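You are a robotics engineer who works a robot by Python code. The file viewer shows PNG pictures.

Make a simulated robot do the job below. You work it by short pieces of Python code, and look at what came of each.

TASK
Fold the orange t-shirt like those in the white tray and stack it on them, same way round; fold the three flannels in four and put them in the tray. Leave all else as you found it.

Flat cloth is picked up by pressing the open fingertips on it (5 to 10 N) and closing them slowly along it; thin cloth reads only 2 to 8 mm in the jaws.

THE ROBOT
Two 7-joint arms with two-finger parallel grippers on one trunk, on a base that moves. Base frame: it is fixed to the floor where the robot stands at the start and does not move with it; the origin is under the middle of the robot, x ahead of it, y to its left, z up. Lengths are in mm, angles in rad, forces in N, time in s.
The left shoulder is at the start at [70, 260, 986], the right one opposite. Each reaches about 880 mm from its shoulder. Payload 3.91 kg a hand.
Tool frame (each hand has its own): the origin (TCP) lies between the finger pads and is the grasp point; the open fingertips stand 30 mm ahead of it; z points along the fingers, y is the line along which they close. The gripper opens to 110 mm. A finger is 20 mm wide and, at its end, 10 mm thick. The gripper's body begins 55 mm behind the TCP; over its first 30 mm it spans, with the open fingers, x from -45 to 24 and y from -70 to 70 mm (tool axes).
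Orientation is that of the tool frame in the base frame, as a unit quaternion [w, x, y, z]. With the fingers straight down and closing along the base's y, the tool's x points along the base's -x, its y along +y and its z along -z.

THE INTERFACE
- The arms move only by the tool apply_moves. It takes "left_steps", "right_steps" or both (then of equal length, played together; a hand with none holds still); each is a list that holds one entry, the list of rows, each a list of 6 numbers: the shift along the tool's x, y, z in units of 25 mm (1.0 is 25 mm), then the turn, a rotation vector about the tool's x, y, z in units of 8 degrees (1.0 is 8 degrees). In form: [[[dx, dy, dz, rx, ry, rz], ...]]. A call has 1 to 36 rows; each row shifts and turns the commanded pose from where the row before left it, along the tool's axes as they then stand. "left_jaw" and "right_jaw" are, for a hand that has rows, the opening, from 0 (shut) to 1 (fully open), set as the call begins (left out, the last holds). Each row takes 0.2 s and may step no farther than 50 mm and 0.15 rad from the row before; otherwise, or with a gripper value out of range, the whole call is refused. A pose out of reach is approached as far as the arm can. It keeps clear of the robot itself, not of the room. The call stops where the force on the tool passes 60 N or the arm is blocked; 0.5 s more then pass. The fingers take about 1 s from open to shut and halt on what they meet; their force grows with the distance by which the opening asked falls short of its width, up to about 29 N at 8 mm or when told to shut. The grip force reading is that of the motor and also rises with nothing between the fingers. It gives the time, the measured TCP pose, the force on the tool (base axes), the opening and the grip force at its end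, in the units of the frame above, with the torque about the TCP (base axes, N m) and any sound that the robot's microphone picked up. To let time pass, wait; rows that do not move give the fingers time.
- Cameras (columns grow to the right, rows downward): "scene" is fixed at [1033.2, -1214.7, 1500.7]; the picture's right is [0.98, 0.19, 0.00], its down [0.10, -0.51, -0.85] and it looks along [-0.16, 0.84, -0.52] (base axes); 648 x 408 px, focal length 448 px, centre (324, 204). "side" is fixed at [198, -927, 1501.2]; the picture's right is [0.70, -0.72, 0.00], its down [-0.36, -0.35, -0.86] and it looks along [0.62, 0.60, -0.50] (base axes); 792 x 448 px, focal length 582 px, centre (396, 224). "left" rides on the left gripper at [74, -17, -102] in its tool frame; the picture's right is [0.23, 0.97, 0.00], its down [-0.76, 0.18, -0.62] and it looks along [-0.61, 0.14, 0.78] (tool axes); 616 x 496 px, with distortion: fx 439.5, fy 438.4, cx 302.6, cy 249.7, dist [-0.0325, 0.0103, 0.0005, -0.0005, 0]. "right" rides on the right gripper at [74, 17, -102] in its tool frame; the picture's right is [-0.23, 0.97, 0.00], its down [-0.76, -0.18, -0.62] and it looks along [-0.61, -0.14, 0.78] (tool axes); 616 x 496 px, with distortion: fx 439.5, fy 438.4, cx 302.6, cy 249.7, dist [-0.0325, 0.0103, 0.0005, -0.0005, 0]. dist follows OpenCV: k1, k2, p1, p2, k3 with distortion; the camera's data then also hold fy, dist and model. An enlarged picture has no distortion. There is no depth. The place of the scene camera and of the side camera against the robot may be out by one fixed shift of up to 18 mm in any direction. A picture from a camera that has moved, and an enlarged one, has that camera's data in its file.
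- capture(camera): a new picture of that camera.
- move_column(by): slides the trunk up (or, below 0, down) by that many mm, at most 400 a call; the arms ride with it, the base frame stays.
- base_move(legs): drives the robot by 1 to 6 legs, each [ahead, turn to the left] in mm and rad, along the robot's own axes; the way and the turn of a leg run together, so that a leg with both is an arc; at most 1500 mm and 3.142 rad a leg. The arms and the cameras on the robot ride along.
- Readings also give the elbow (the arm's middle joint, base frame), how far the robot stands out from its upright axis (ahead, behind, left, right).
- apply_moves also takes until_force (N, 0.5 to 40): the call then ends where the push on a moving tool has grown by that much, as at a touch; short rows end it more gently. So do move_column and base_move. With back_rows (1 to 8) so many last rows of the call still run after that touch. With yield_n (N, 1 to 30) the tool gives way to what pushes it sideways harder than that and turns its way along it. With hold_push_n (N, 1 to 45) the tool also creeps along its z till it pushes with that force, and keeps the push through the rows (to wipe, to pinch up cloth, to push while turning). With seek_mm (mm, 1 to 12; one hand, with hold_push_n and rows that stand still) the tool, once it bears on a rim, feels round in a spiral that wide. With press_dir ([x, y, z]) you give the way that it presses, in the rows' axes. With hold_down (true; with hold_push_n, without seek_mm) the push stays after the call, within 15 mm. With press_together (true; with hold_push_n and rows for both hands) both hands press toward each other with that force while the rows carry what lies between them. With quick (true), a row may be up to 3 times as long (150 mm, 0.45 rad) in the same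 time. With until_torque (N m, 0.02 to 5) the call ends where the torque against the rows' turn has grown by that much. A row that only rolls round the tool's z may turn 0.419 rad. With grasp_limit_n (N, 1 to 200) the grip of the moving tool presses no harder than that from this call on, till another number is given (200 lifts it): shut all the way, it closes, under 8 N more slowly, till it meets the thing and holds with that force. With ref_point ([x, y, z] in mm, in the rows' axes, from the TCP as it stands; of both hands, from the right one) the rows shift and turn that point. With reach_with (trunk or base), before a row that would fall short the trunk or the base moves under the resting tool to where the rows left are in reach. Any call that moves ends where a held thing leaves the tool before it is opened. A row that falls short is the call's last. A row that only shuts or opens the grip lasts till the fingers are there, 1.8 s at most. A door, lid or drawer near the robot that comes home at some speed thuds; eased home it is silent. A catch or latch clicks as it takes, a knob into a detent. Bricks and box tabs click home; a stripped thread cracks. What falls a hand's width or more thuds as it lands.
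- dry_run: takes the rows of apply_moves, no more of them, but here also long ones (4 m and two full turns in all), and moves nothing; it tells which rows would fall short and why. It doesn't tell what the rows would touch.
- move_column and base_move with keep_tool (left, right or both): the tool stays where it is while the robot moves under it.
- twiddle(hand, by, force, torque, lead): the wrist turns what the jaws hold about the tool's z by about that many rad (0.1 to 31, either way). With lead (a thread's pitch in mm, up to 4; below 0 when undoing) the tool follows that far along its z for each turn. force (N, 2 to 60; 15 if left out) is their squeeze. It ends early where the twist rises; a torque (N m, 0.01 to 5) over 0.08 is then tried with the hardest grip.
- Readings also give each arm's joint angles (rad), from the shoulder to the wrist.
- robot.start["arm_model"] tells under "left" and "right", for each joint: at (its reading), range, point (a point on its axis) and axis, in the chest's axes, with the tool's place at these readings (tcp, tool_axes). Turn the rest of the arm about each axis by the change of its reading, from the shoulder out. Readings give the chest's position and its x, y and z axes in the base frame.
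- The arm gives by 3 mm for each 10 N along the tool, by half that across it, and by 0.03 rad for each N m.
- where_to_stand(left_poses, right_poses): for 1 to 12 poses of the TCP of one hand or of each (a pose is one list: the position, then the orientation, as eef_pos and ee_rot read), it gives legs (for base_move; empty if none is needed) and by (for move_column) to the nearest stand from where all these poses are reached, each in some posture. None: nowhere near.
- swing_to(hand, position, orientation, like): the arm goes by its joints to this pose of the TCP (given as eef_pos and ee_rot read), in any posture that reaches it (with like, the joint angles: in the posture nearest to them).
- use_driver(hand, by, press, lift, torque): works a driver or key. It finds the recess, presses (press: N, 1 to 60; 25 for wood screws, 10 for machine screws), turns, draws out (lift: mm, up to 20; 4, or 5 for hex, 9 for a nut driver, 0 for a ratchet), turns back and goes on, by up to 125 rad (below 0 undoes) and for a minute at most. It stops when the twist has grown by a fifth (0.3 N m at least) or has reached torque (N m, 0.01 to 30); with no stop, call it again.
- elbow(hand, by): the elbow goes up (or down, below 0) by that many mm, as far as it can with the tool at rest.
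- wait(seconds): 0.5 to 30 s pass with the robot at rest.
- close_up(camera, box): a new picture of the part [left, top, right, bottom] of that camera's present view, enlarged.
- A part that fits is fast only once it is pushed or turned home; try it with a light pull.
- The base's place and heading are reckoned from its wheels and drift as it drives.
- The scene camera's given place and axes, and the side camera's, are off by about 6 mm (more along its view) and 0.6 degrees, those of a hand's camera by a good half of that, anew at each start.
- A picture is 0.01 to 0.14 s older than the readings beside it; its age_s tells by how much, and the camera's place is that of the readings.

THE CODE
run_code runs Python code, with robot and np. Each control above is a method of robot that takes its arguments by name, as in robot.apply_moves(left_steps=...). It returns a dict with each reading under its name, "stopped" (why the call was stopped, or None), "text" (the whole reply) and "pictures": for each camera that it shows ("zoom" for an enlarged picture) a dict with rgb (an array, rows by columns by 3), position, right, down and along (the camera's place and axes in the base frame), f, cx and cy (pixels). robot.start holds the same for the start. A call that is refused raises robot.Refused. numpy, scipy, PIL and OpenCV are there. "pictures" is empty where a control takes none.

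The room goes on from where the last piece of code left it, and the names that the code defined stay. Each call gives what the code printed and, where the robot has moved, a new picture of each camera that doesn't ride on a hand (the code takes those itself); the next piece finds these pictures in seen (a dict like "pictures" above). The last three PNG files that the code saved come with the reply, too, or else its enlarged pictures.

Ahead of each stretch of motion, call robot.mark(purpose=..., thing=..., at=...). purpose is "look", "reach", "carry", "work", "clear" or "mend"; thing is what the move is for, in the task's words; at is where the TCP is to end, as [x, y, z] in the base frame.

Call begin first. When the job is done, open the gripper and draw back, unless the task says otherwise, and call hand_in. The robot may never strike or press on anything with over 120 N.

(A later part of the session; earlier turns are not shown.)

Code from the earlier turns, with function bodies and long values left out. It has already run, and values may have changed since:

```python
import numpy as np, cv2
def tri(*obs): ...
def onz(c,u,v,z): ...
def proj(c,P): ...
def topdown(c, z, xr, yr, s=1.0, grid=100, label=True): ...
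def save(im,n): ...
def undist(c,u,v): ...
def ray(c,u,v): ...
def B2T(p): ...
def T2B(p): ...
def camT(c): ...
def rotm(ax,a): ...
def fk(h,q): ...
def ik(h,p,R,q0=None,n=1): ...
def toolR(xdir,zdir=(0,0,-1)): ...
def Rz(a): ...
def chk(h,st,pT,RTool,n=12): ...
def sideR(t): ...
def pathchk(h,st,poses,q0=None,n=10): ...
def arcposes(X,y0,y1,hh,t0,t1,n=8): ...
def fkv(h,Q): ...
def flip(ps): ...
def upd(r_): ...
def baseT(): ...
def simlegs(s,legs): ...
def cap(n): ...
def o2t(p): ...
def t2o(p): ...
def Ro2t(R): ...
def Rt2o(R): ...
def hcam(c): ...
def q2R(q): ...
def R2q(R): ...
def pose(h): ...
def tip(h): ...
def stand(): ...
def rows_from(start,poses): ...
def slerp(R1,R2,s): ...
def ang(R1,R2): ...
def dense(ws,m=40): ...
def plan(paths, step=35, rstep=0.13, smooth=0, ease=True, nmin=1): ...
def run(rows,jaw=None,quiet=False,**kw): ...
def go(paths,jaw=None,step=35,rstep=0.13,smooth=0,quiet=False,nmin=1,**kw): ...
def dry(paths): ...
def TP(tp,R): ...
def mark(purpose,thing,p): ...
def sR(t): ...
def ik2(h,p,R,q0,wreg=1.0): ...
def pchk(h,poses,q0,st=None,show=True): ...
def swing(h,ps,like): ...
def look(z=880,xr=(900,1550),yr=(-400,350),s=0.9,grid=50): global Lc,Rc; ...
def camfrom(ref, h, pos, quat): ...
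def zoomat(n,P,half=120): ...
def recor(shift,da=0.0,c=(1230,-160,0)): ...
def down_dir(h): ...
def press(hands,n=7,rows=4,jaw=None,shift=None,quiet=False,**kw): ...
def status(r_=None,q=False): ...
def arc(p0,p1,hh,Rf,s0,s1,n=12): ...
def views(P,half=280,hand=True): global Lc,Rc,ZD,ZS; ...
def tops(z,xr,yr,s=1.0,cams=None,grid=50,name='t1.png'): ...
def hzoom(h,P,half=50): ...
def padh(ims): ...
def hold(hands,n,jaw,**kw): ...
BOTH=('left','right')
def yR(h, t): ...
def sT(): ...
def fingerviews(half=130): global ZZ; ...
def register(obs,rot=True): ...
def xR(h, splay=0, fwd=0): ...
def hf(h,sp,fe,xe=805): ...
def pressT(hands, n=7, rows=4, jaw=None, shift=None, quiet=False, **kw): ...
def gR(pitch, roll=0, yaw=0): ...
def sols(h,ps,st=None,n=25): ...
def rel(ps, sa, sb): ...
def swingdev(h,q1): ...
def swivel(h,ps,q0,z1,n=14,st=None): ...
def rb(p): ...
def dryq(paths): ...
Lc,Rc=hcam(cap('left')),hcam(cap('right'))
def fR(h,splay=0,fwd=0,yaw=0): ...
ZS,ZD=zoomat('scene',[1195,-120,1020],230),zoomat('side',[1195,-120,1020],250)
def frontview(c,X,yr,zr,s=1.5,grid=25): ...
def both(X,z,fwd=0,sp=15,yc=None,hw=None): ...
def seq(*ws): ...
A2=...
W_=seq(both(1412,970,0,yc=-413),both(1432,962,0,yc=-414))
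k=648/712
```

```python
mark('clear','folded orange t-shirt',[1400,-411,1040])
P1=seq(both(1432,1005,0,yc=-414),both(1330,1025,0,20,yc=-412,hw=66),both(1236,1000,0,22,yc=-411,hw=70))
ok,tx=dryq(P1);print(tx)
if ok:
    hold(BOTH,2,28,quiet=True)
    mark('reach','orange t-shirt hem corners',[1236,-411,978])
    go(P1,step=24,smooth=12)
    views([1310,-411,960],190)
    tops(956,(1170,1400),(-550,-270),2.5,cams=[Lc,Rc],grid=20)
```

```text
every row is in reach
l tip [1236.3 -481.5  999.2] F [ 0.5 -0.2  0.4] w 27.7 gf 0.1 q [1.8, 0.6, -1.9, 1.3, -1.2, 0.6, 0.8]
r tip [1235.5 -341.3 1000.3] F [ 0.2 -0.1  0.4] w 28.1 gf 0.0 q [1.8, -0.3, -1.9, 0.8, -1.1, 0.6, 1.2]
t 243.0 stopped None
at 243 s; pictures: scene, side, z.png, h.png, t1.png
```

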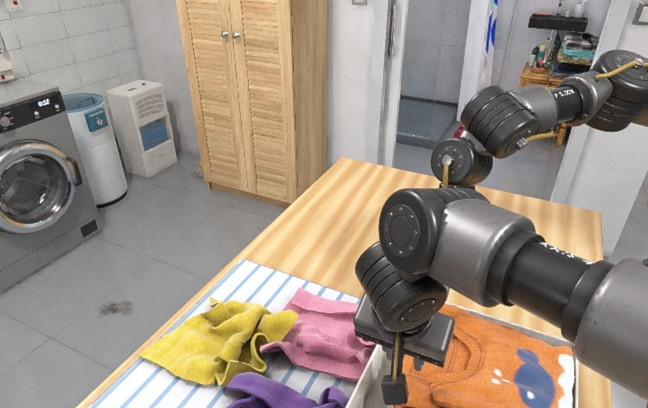

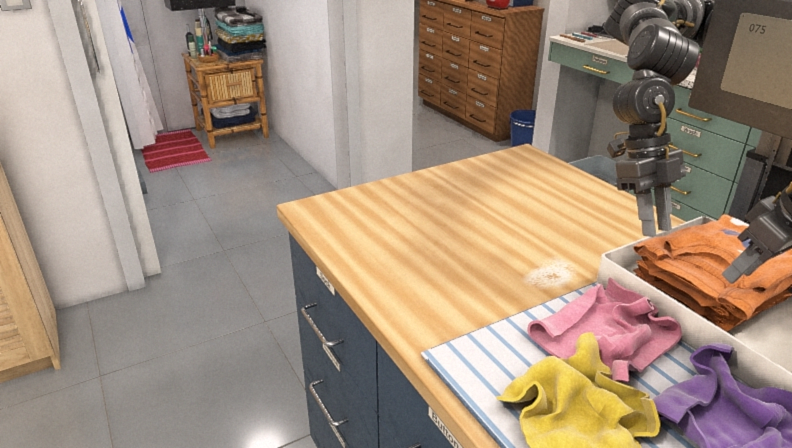

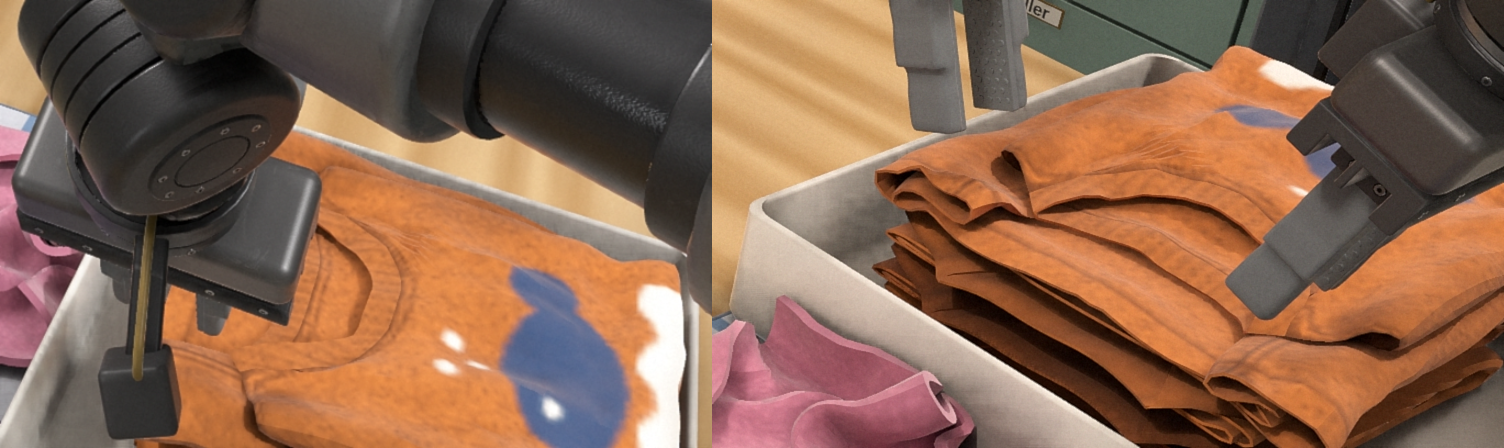

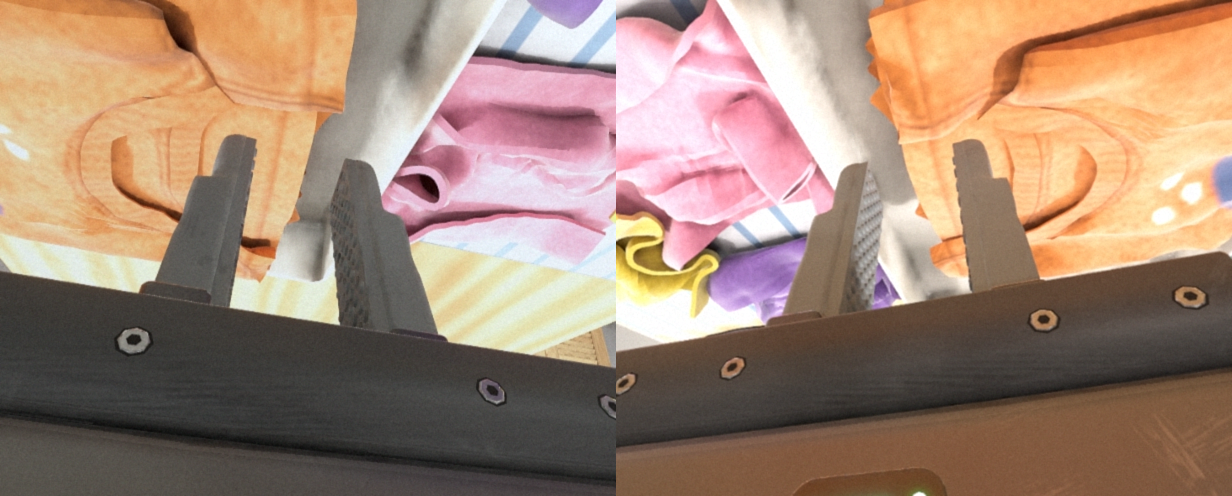

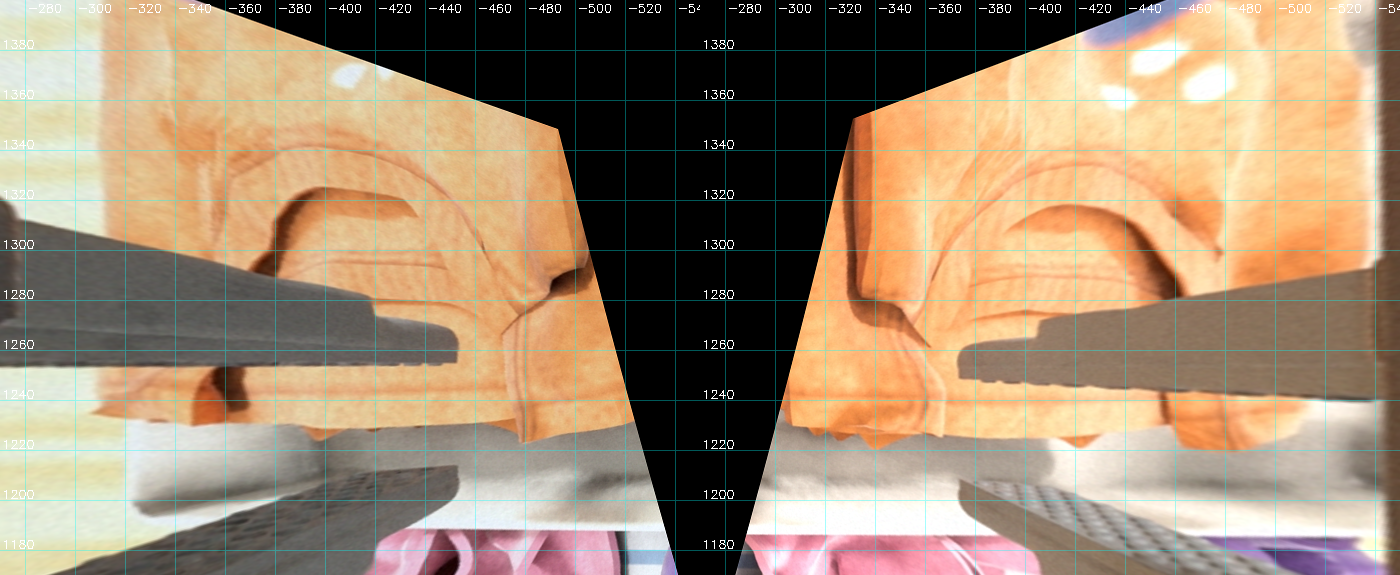

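```python
import inspect
print(stand(), tip('left'), tip('right'))
views(np.array([1330,-410,950.]),230,hand=True)
```

```text
(np.float64(1849.1545307407223), np.float64(-202.05017438473044), np.float64(180.31018367238275), np.float64(1228.4)) [1236.32630193 -481.53224548  999.24775342] [1235.46270036 -341.34878111 1000.27583123]
at 243 s; pictures: z.png, h.png
```

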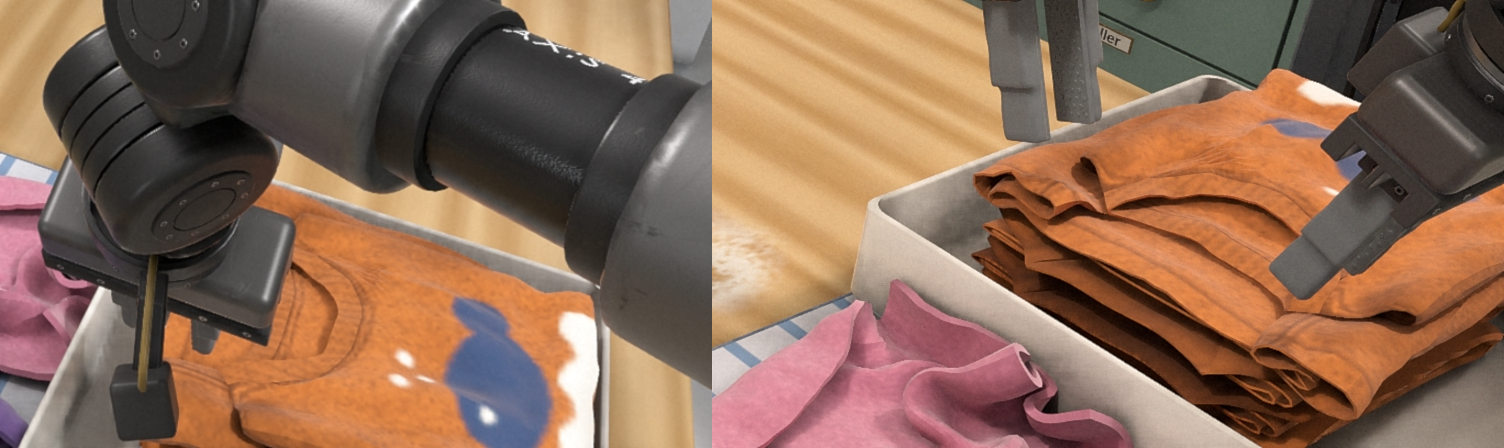

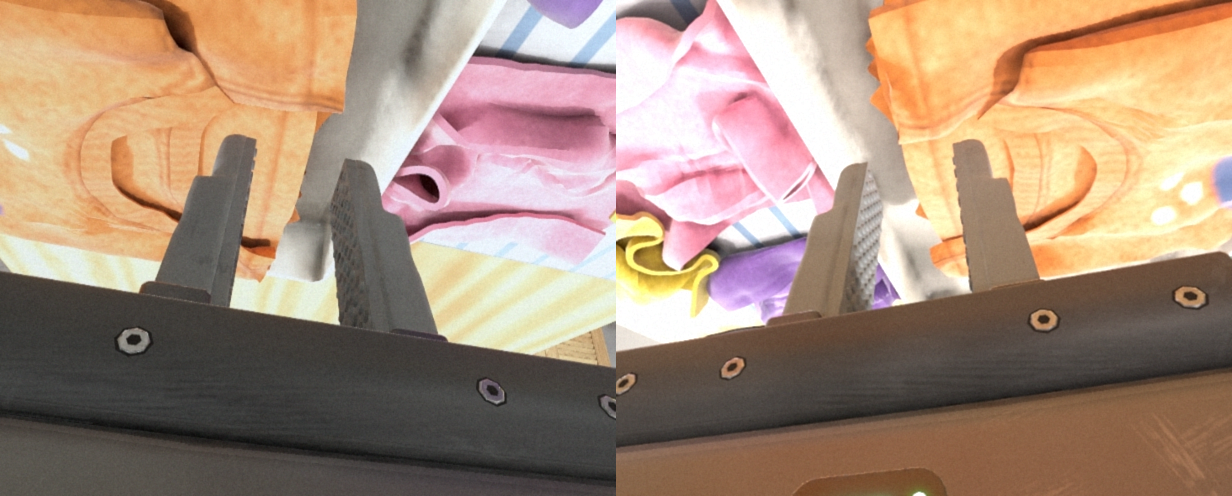

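```python
A=zoomat('side',np.array([1250,-410,950.]),150);save(A['rgb'],'a.png')
tops(955,(1180,1480),(-560,-260),2.0,cams=[ZS,ZD])
```

```text
at 243 s; pictures: a.png, t1.png
```

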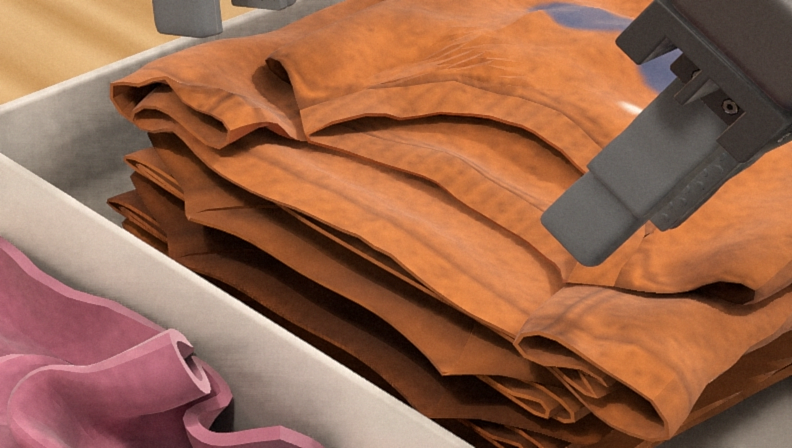

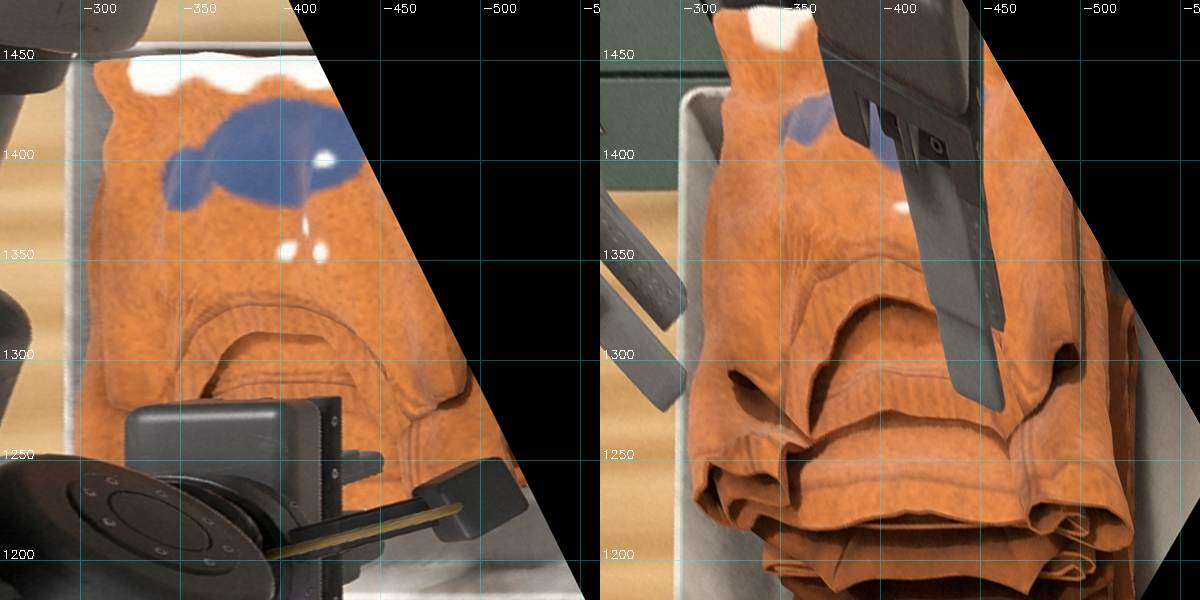

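```python
HL=hzoom('left',np.array([1240,-490,955.]),60);HR=hzoom('right',np.array([1240,-345,955.]),60)
def dots(c,pts):
    im=c['rgb'].copy()
    for P,col in pts:
        u,v=proj(c,np.array(P,float));cv2.circle(im,(int(u),int(v)),4,col,-1)
    return im
save(padh([dots(HL,[((1222,-477,960),(255,0,0)),((1236,-488,950),(0,0,255))]),dots(HR,[((1222,-360,960),(255,0,0)),((1236,-348,950),(0,0,255))])]),'h.png')
save(np.hstack([topdown(Lc,955,(1180,1340),(-560,-280),2.5,grid=20),topdown(Rc,955,(1180,1340),(-560,-280),2.5,grid=20)]),'t1.png')
```

```text
at 243 s; pictures: h.png, t1.png
```

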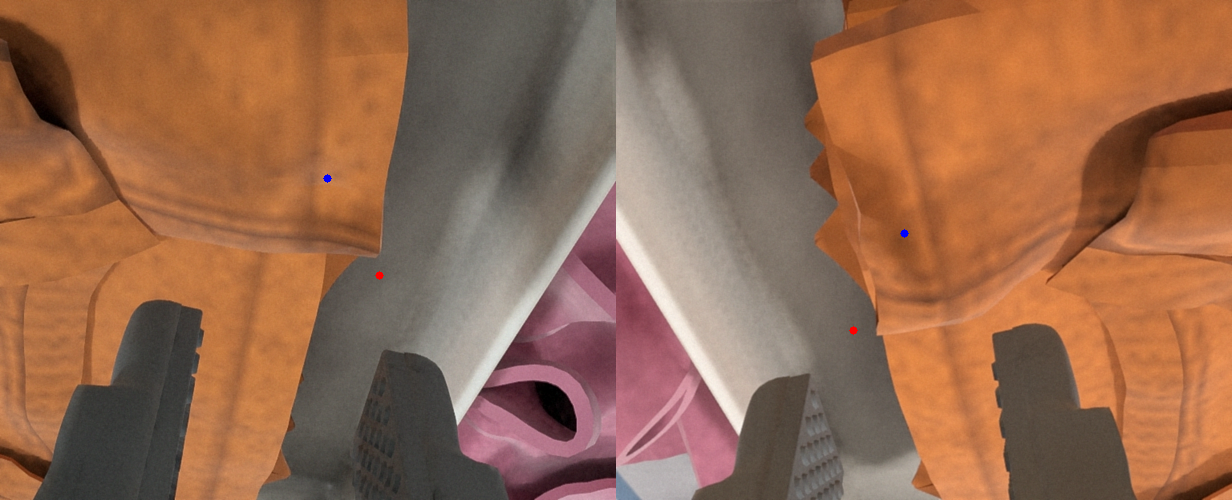

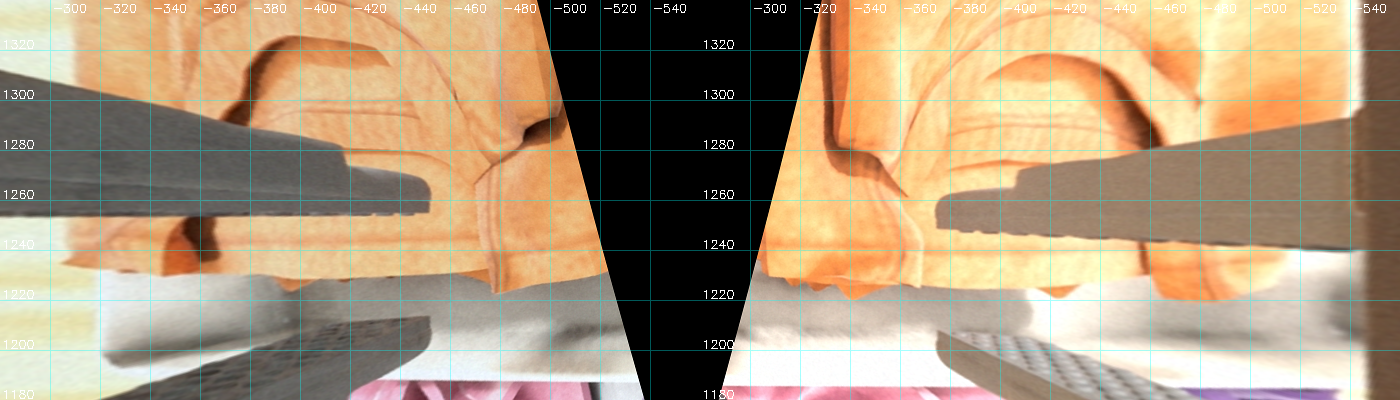

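```python
RL,RR=fR('left',22,0),fR('right',22,0)
w1={'left':TP([1235,-490,951],RL),'right':TP([1235,-349,951],RR)}
w2={'left':TP([1238,-447,957],RL),'right':TP([1238,-387,957],RR)}
print(dryq(seq(w1,w2)))
mark('reach','orange t-shirt hem corners',w1['right'][0])
r=go(seq(w1),jaw=30,step=15)
views(np.array([1260,-410,950.]),170)
```

```text
(True, 'every row is in reach')
l tip [1235.  -489.8  950.6] F [ 0.8 -0.3  0.3] w 29.7 gf 0.1 q [1.8, 0.7, -2.0, 1.3, -1.1, 0.5, 0.7]
r tip [1235.3 -348.6  951.7] F [-0.1  0.2  0.4] w 31.0 gf 0.1 q [1.7, -0.3, -1.9, 0.7, -1.0, 0.5, 1.2]
t 244.9 stopped None
at 245 s; pictures: scene, side, z.png, h.png
```

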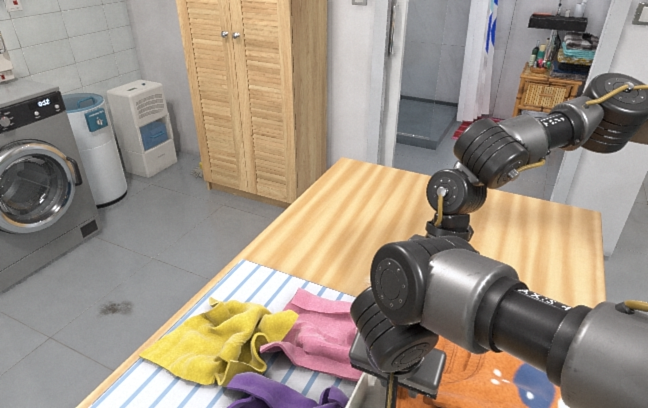

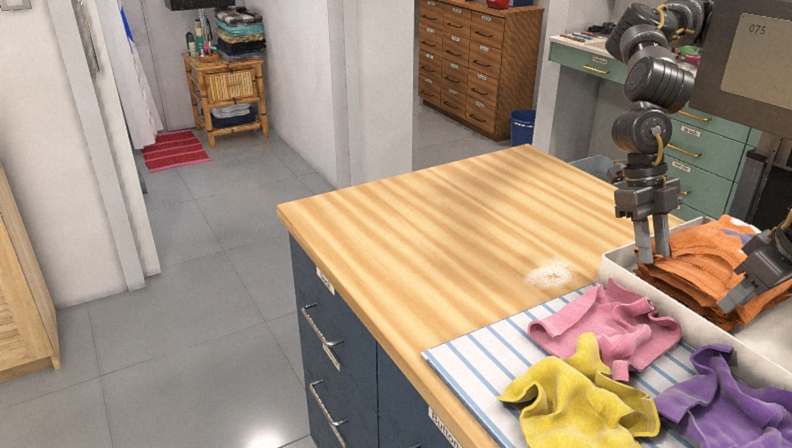

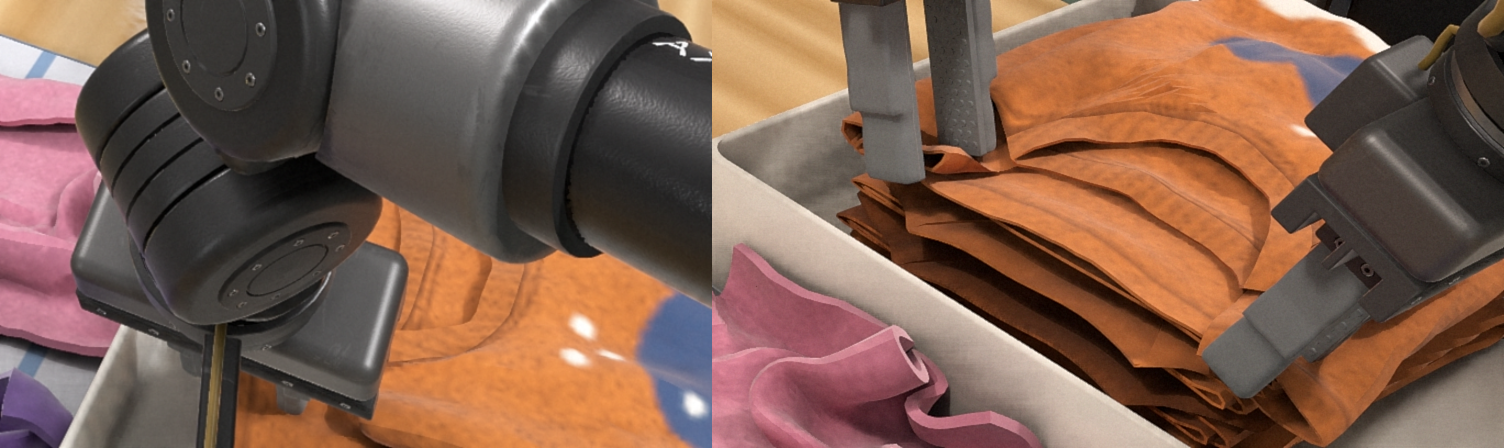

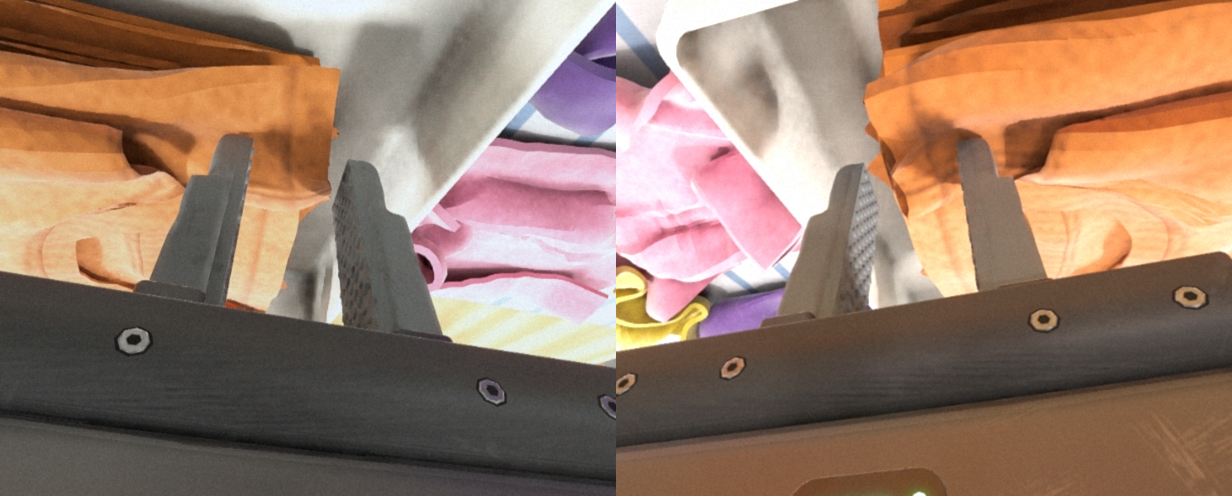

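```python
for X,j in((1241,14),(1246,0)):
    r=go({'left':[TP([X,-490,950.5],RL)],'right':[TP([X,-349,950.5],RR)]},jaw=j,nmin=3,quiet=(j>0))
r=hold(BOTH,2,0)
views(np.array([1260,-410,950.]),170)
```

```text
l tip [1246.3 -489.9  950.7] F [ 0.3 -0.2  0. ] w 3.0 gf 9.3 q [1.8, 0.7, -2.0, 1.4, -1.1, 0.5, 0.8]
r tip [1245.7 -348.4  950.5] F [-0.   0.1  0.4] w 3.0 gf 29.2 q [1.7, -0.3, -1.9, 0.8, -1.0, 0.5, 1.2]
t 248.0 stopped None
l tip [1246.1 -490.1  950.4] F [ 0.4 -0.3  0.2] w 3.0 gf 9.6 q [1.8, 0.7, -2.0, 1.4, -1.1, 0.5, 0.8]
r tip [1245.6 -348.5  950.6] F [-0.1 -0.   0.3] w 3.0 gf 28.7 q [1.7, -0.3, -1.9, 0.8, -1.0, 0.5, 1.2]
t 248.5 stopped None | left_mean force: [0.28, -0.35, 0.07] / right_mean force: [-0.04, 0.04, 0.4]
at 249 s; pictures: scene, side, z.png, h.png
```

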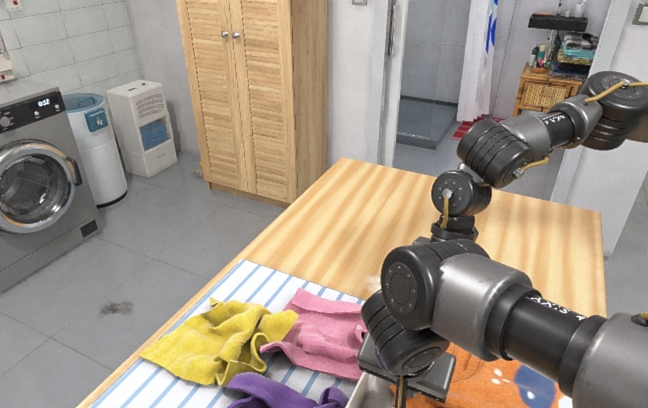

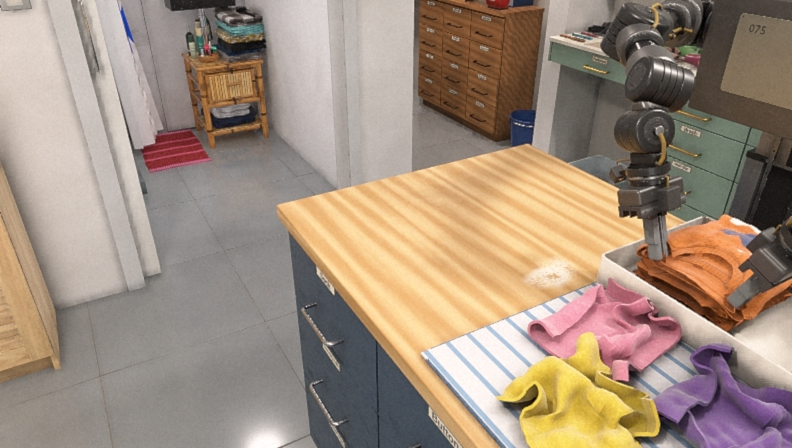

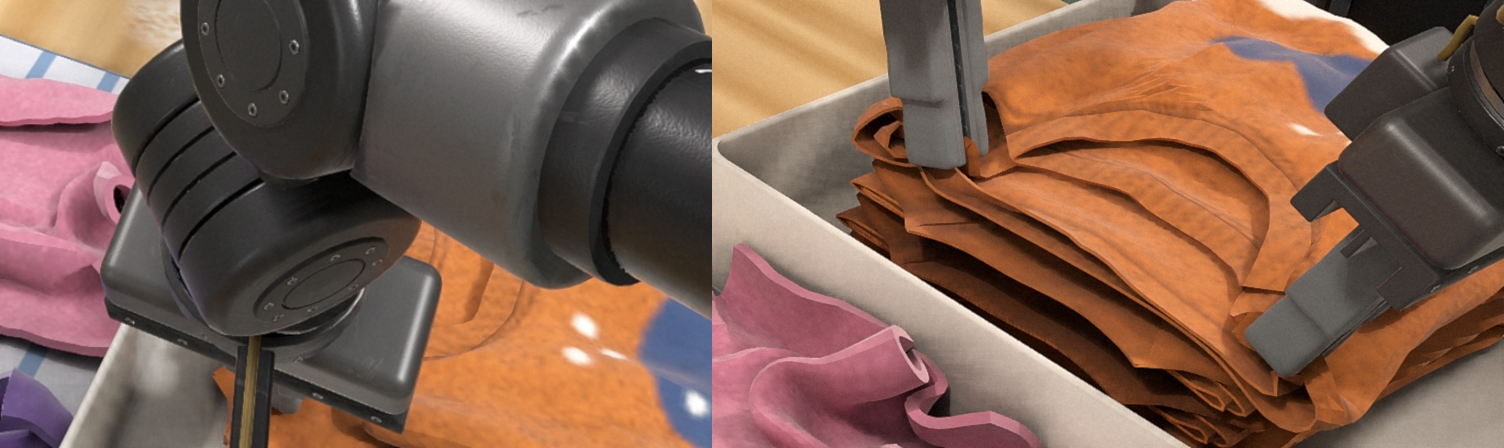

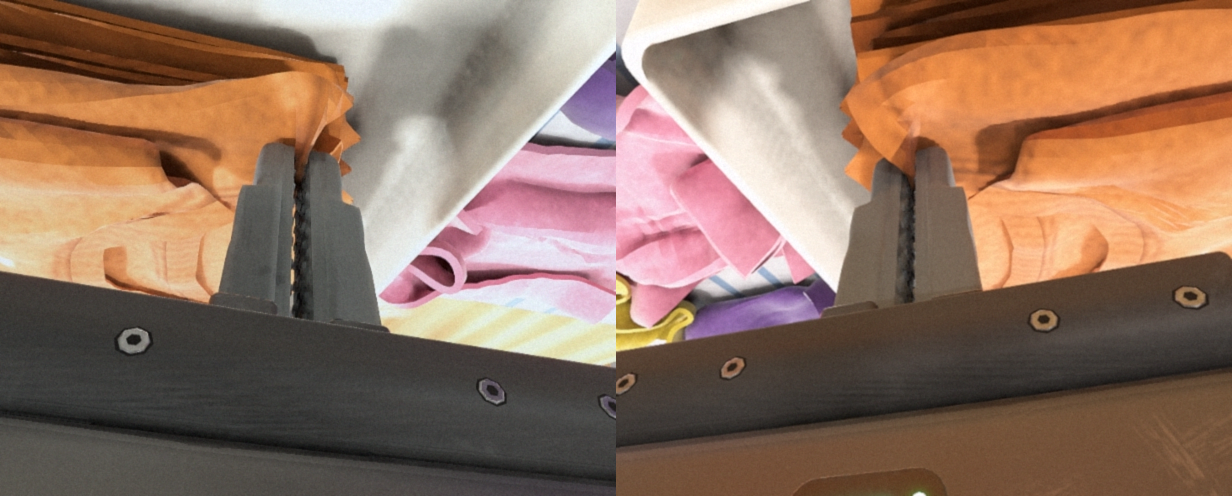

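```python
w1={'left':TP([1241,-478,961],RL),'right':TP([1241,-360,961],RR)}
w2={'left':TP([1234,-447,957],RL),'right':TP([1234,-384,957],RR)}
ok,t=dryq(seq(w1,w2));print(t)
if ok:
    mark('work','orange t-shirt side flaps',w2['right'][0])
    r=go(seq(w1,w2),step=10,smooth=3)
views(np.array([1260,-410,950.]),170)
```

```text
every row is in reach
l tip [1234.5 -447.3  956.6] F [ 0.6 -0.6  0.4] w 3.3 gf 9.4 q [1.8, 0.6, -1.9, 1.3, -1.1, 0.5, 0.8]
r tip [1233.6 -384.7  957.3] F [0.1 0.3 0. ] w 3.0 gf 28.8 q [1.7, -0.4, -2.2, 0.7, -0.7, 0.7, 1.5]
t 250.3 stopped None
at 250 s; pictures: scene, side, z.png, h.png
```

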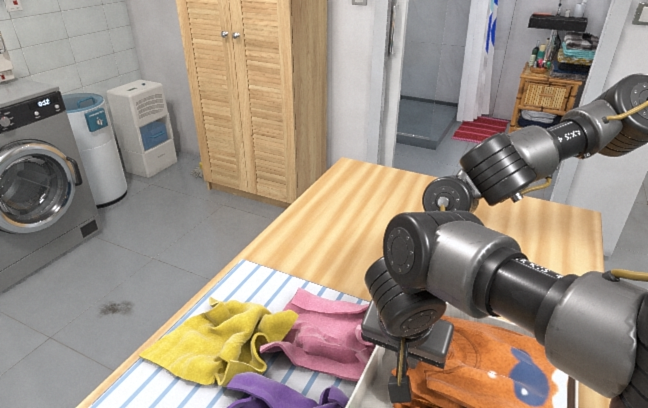

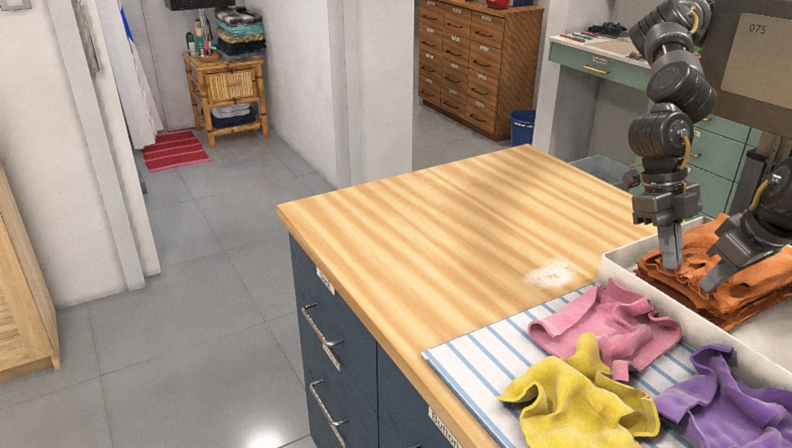

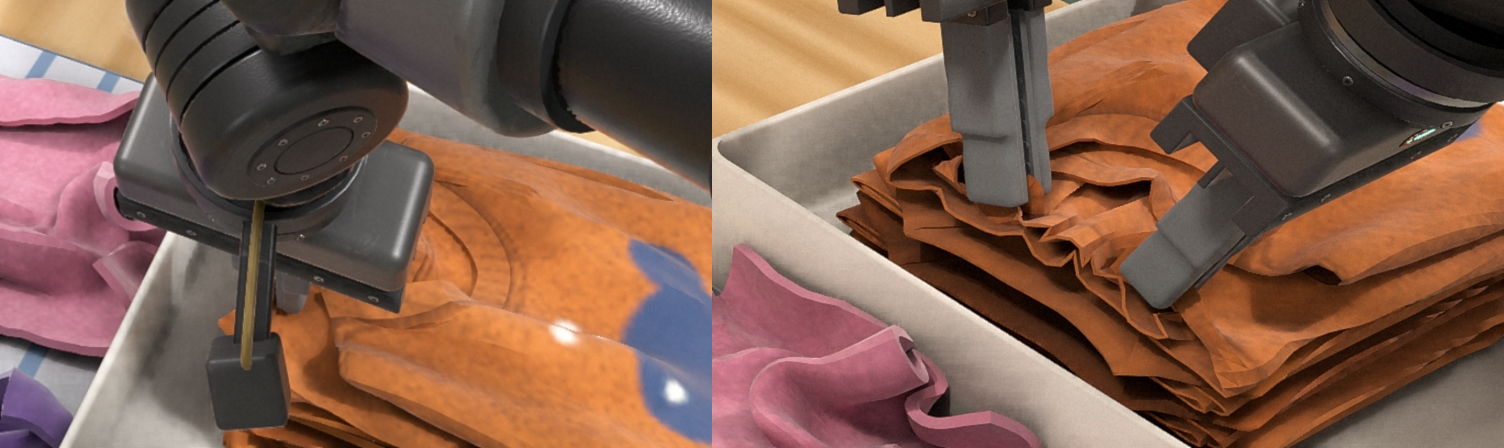

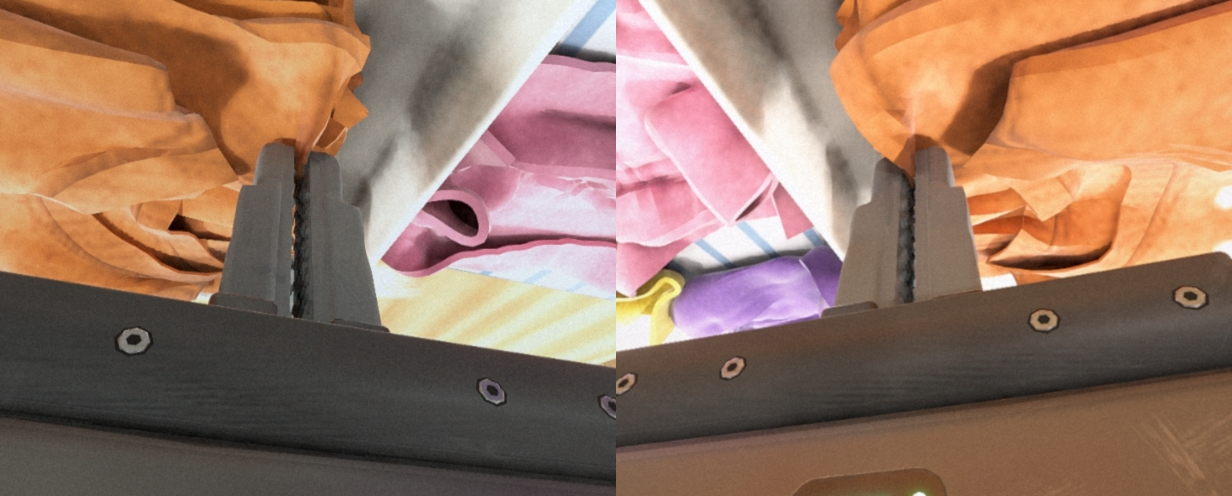

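```python
ZS,ZD=zoomat('scene',np.array([1320,-430,950.]),260),zoomat('side',np.array([1300,-420,950.]),230)
tops(952,(1180,1480),(-560,-260),2.0,cams=[ZS,ZD],grid=25)
save(np.hstack([topdown(Lc,952,(1180,1400),(-560,-280),2.5,grid=20),topdown(Rc,952,(1180,1400),(-560,-280),2.5,grid=20)]),'t2.png')
```

```text
at 250 s; pictures: t1.png, t2.png
```

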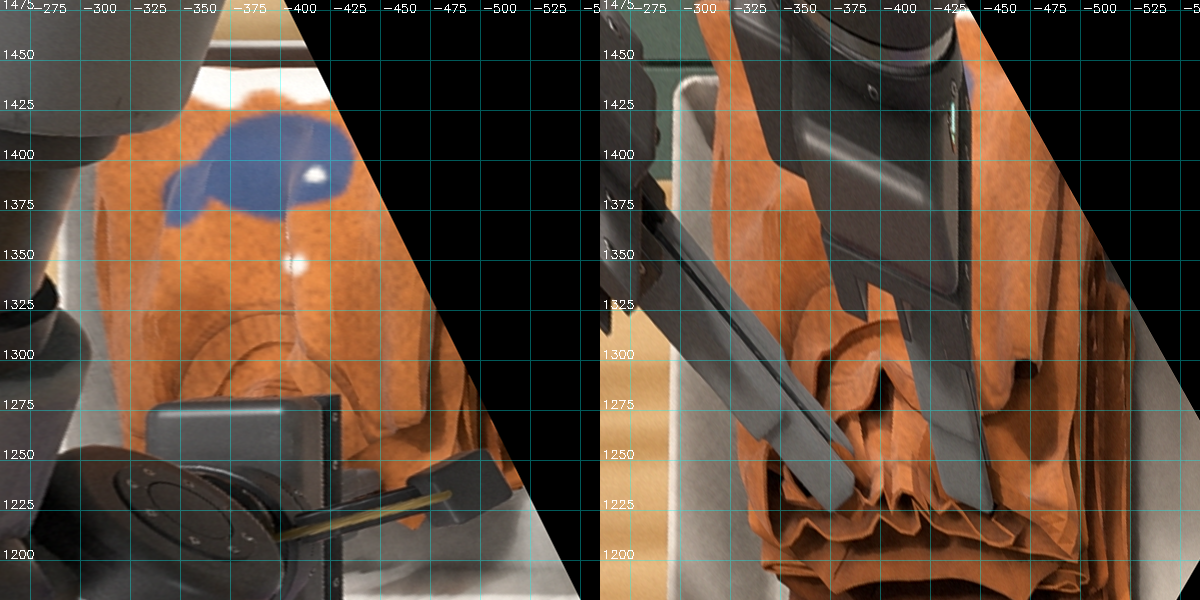

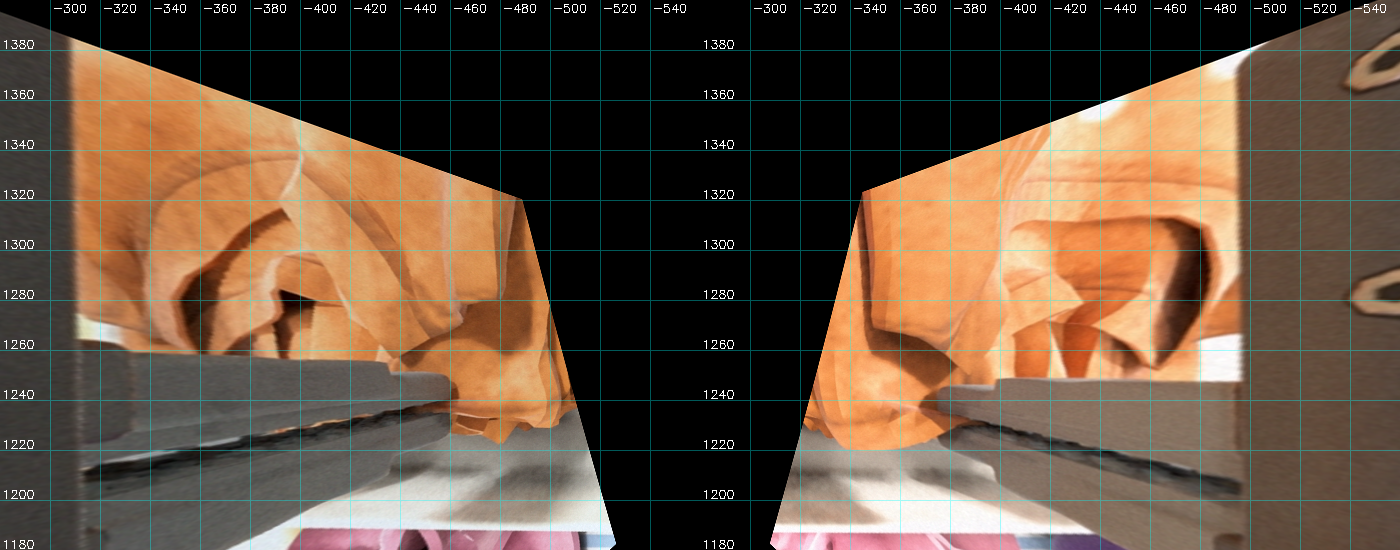

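```python
w1={'left':TP([1233,-456,953],RL),'right':TP([1233,-374,953],RR)}
r=go(seq(w1),step=6,quiet=True)
mark('clear','orange t-shirt side flaps',TP([1262,-345,1005],RR)[0])
r=hold(BOTH,2,16,quiet=True)
w2={'left':TP([1233,-464,975],RL),'right':TP([1233,-366,975],RR)}
w3={'left':TP([1262,-485,1008],RL),'right':TP([1262,-342,1008],RR)}
r=go(seq(w2,w3),jaw=28,step=20,smooth=4)
views(np.array([1290,-410,950.]),200)
```

```text
l tip [1262.  -485.6 1007.9] F [ 0.6 -0.3  0. ] w 28.1 gf 0.0 q [1.9, 0.7, -1.9, 1.5, -1.1, 0.5, 0.8]
r tip [1262.3 -341.9 1008.3] F [-0.2  0.   0.3] w 28.1 gf 0.0 q [1.9, -0.2, -2.1, 1.1, -0.7, 0.6, 1.6]
t 253.4 stopped None
at 253 s; pictures: scene, side, z.png, h.png
```

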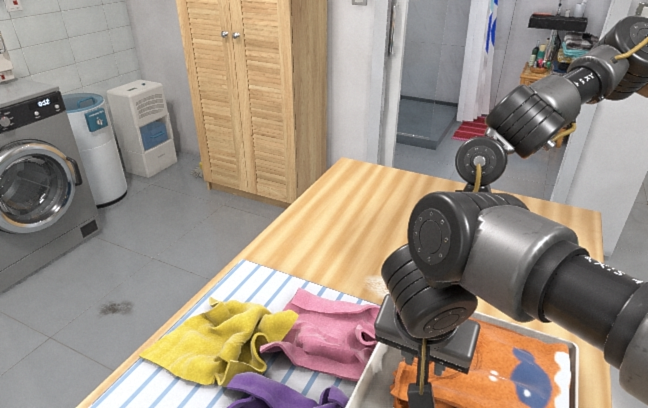

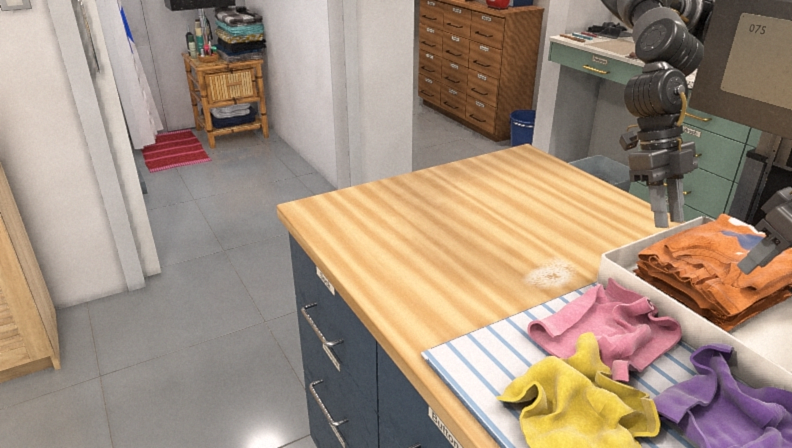

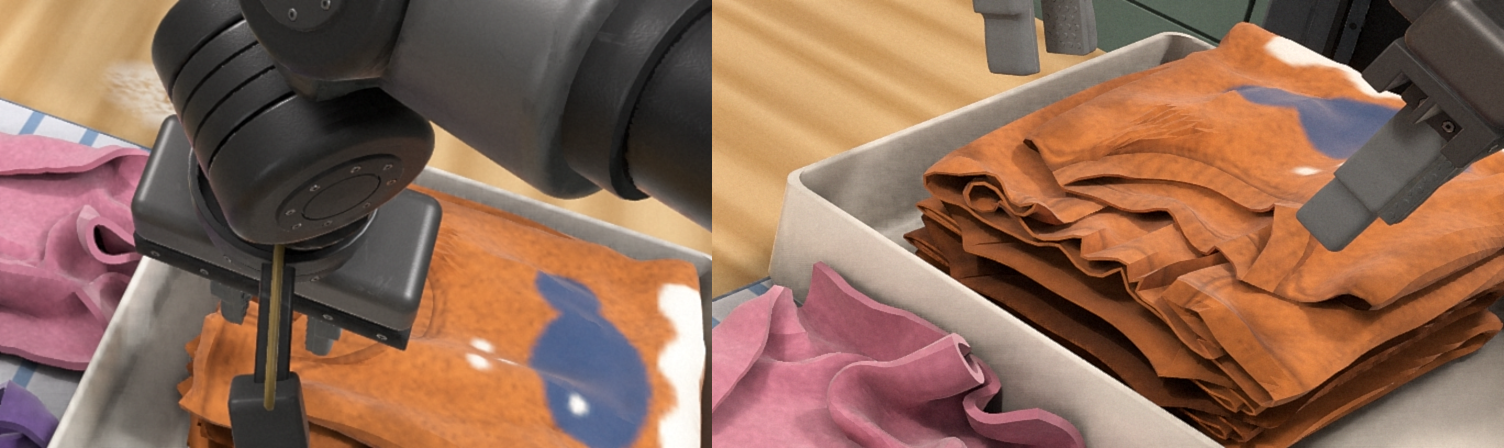

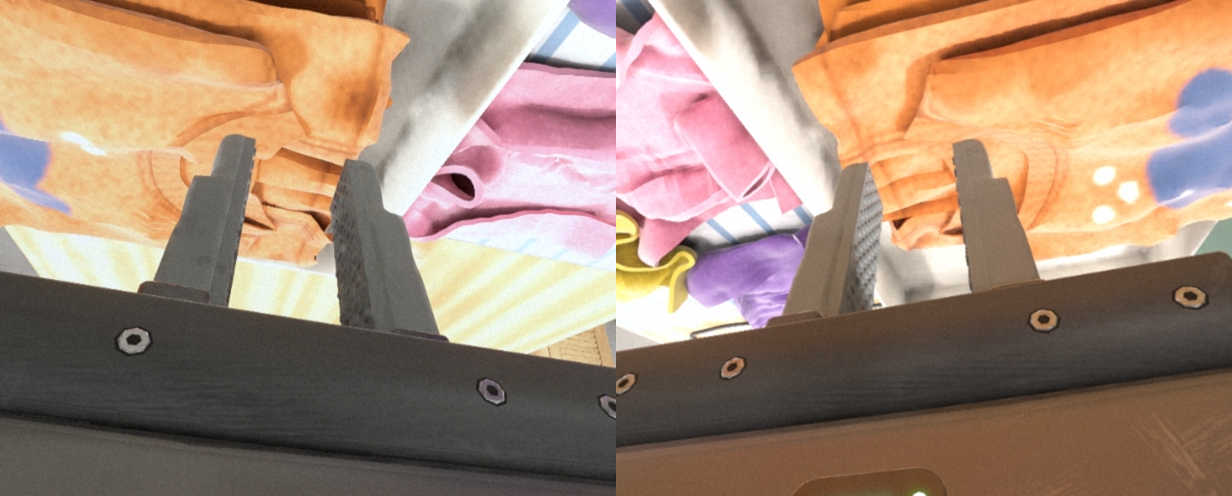

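```python
HL=hzoom('left',np.array([1265,-470,962.]),55);HR=hzoom('right',np.array([1265,-355,962.]),55)
save(padh([HL['rgb'],HR['rgb']]),'h.png')
A=zoomat('side',np.array([1265,-410,960.]),120);save(A['rgb'],'a.png')
```

```text
at 253 s; pictures: h.png, a.png
```

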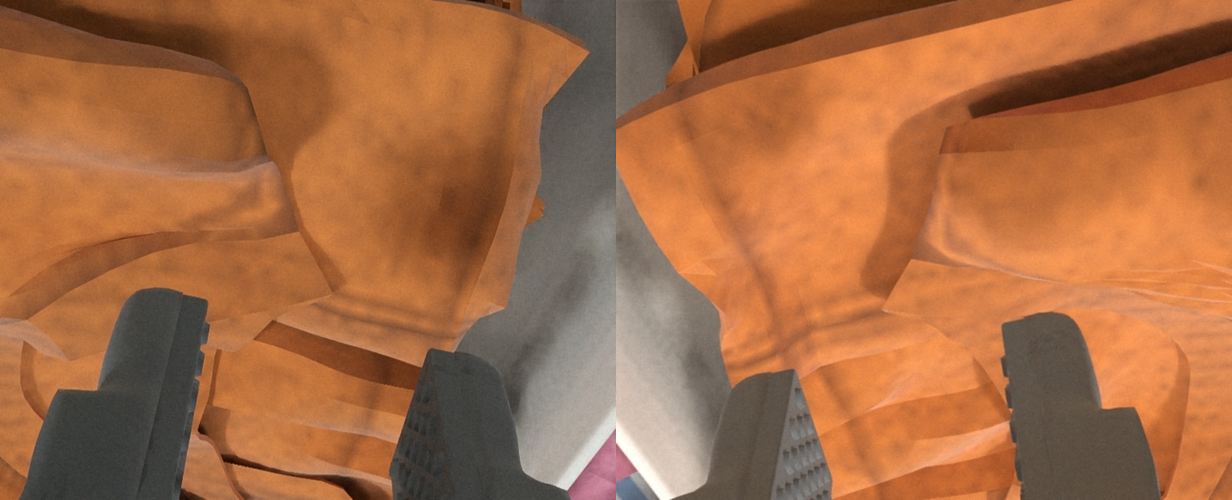

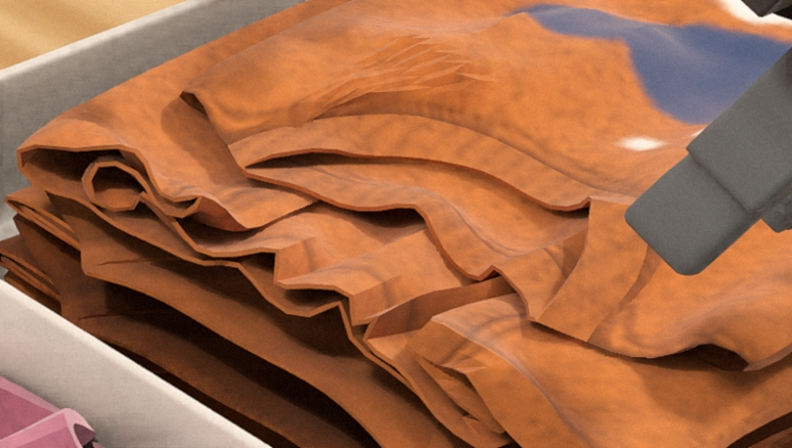

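```python
print('R collar tip',tri((HR,882-616,309),(A,245,168)))
print('R collar seam',tri((HR,912-616,260),(A,228,146)))
print('R shoulder corner',tri((HR,943-616,128),(A,181,95)))
print('R hem crease',tri((HR,0,120),(A,17,152)))
print('L collar tip',tri((HL,331,293),(A,528,318)))
print('L collar seam',tri((HL,300,232),(A,585,341)))
print('L sh mid',tri((HL,275,163),(A,665,356)))
print('L sh corner',tri((HL,243,83),(A,753,371)))
print('L flap edge',tri((HL,272,320),(A,521,292)))
print('L flap corner',tri((HL,463,337),(A,432,317)))
```

```text
R collar tip (array([1254.7799679 , -370.19052375,  959.01601652]), [1.0, 1.0])
R collar seam (array([1262.29962378, -360.04822412,  958.27148666]), [0.3, 0.3])
R shoulder corner (array([1273.21807581, -335.57214159,  958.01400704]), [0.8, 0.8])
R hem crease (array([1221.78803615, -324.93719076,  949.90001931]), [0.3, 0.3])
L collar tip (array([1258.55520785, -454.40402252,  957.59554249]), [2.1, 2.1])
L collar seam (array([1266.75805816, -465.47330205,  954.88508459]), [1.6, 1.6])
L sh mid (array([1273.78408328, -481.70211939,  958.00382194]), [1.5, 1.5])
L sh corner (array([1280.95355263, -498.77725407,  962.27317742]), [0.9, 0.9])
L flap edge (array([1268.02504084, -445.52921031,  957.9237534 ]), [1.2, 1.2])
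L flap corner (array([1231.35920891, -447.02905791,  959.12015603]), [5.5, 5.5])
at 253 s; pictures: none, as the robot has not moved
```

```python
RL,RR=fR('left',10,0),fR('right',12,0)
w0={'left':TP([1278,-479,975],RL),'right':TP([1273,-350,975],RR)}
w1={'left':TP([1278,-479,953],RL),'right':TP([1273,-350,954],RR)}
w2={'left':TP([1220,-479,975],fR('left',15,15)),'right':TP([1215,-346,975],fR('right',15,15))}
ok,t=dryq(seq(w0,w1,w2));print(t)
if ok:
    mark('reach','orange t-shirt shoulders',w1['right'][0])
    r=go(seq(w0,w1),jaw=28,step=14,smooth=3)
views(np.array([1270,-410,955.]),150)
```

```text
every row is in reach
l tip [1278.2 -478.8  952.9] F [ 0.1 -0.4  1. ] w 28.1 gf 0.1 q [1.8, 0.6, -2.0, 1.6, -1.2, 0.3, 0.9]
r tip [1273.  -349.8  953.6] F [0.1 0.1 0.9] w 28.1 gf 0.1 q [1.8, -0.4, -2.2, 0.9, -0.8, 0.6, 1.6]
t 254.9 stopped None
at 255 s; pictures: scene, side, z.png, h.png
```

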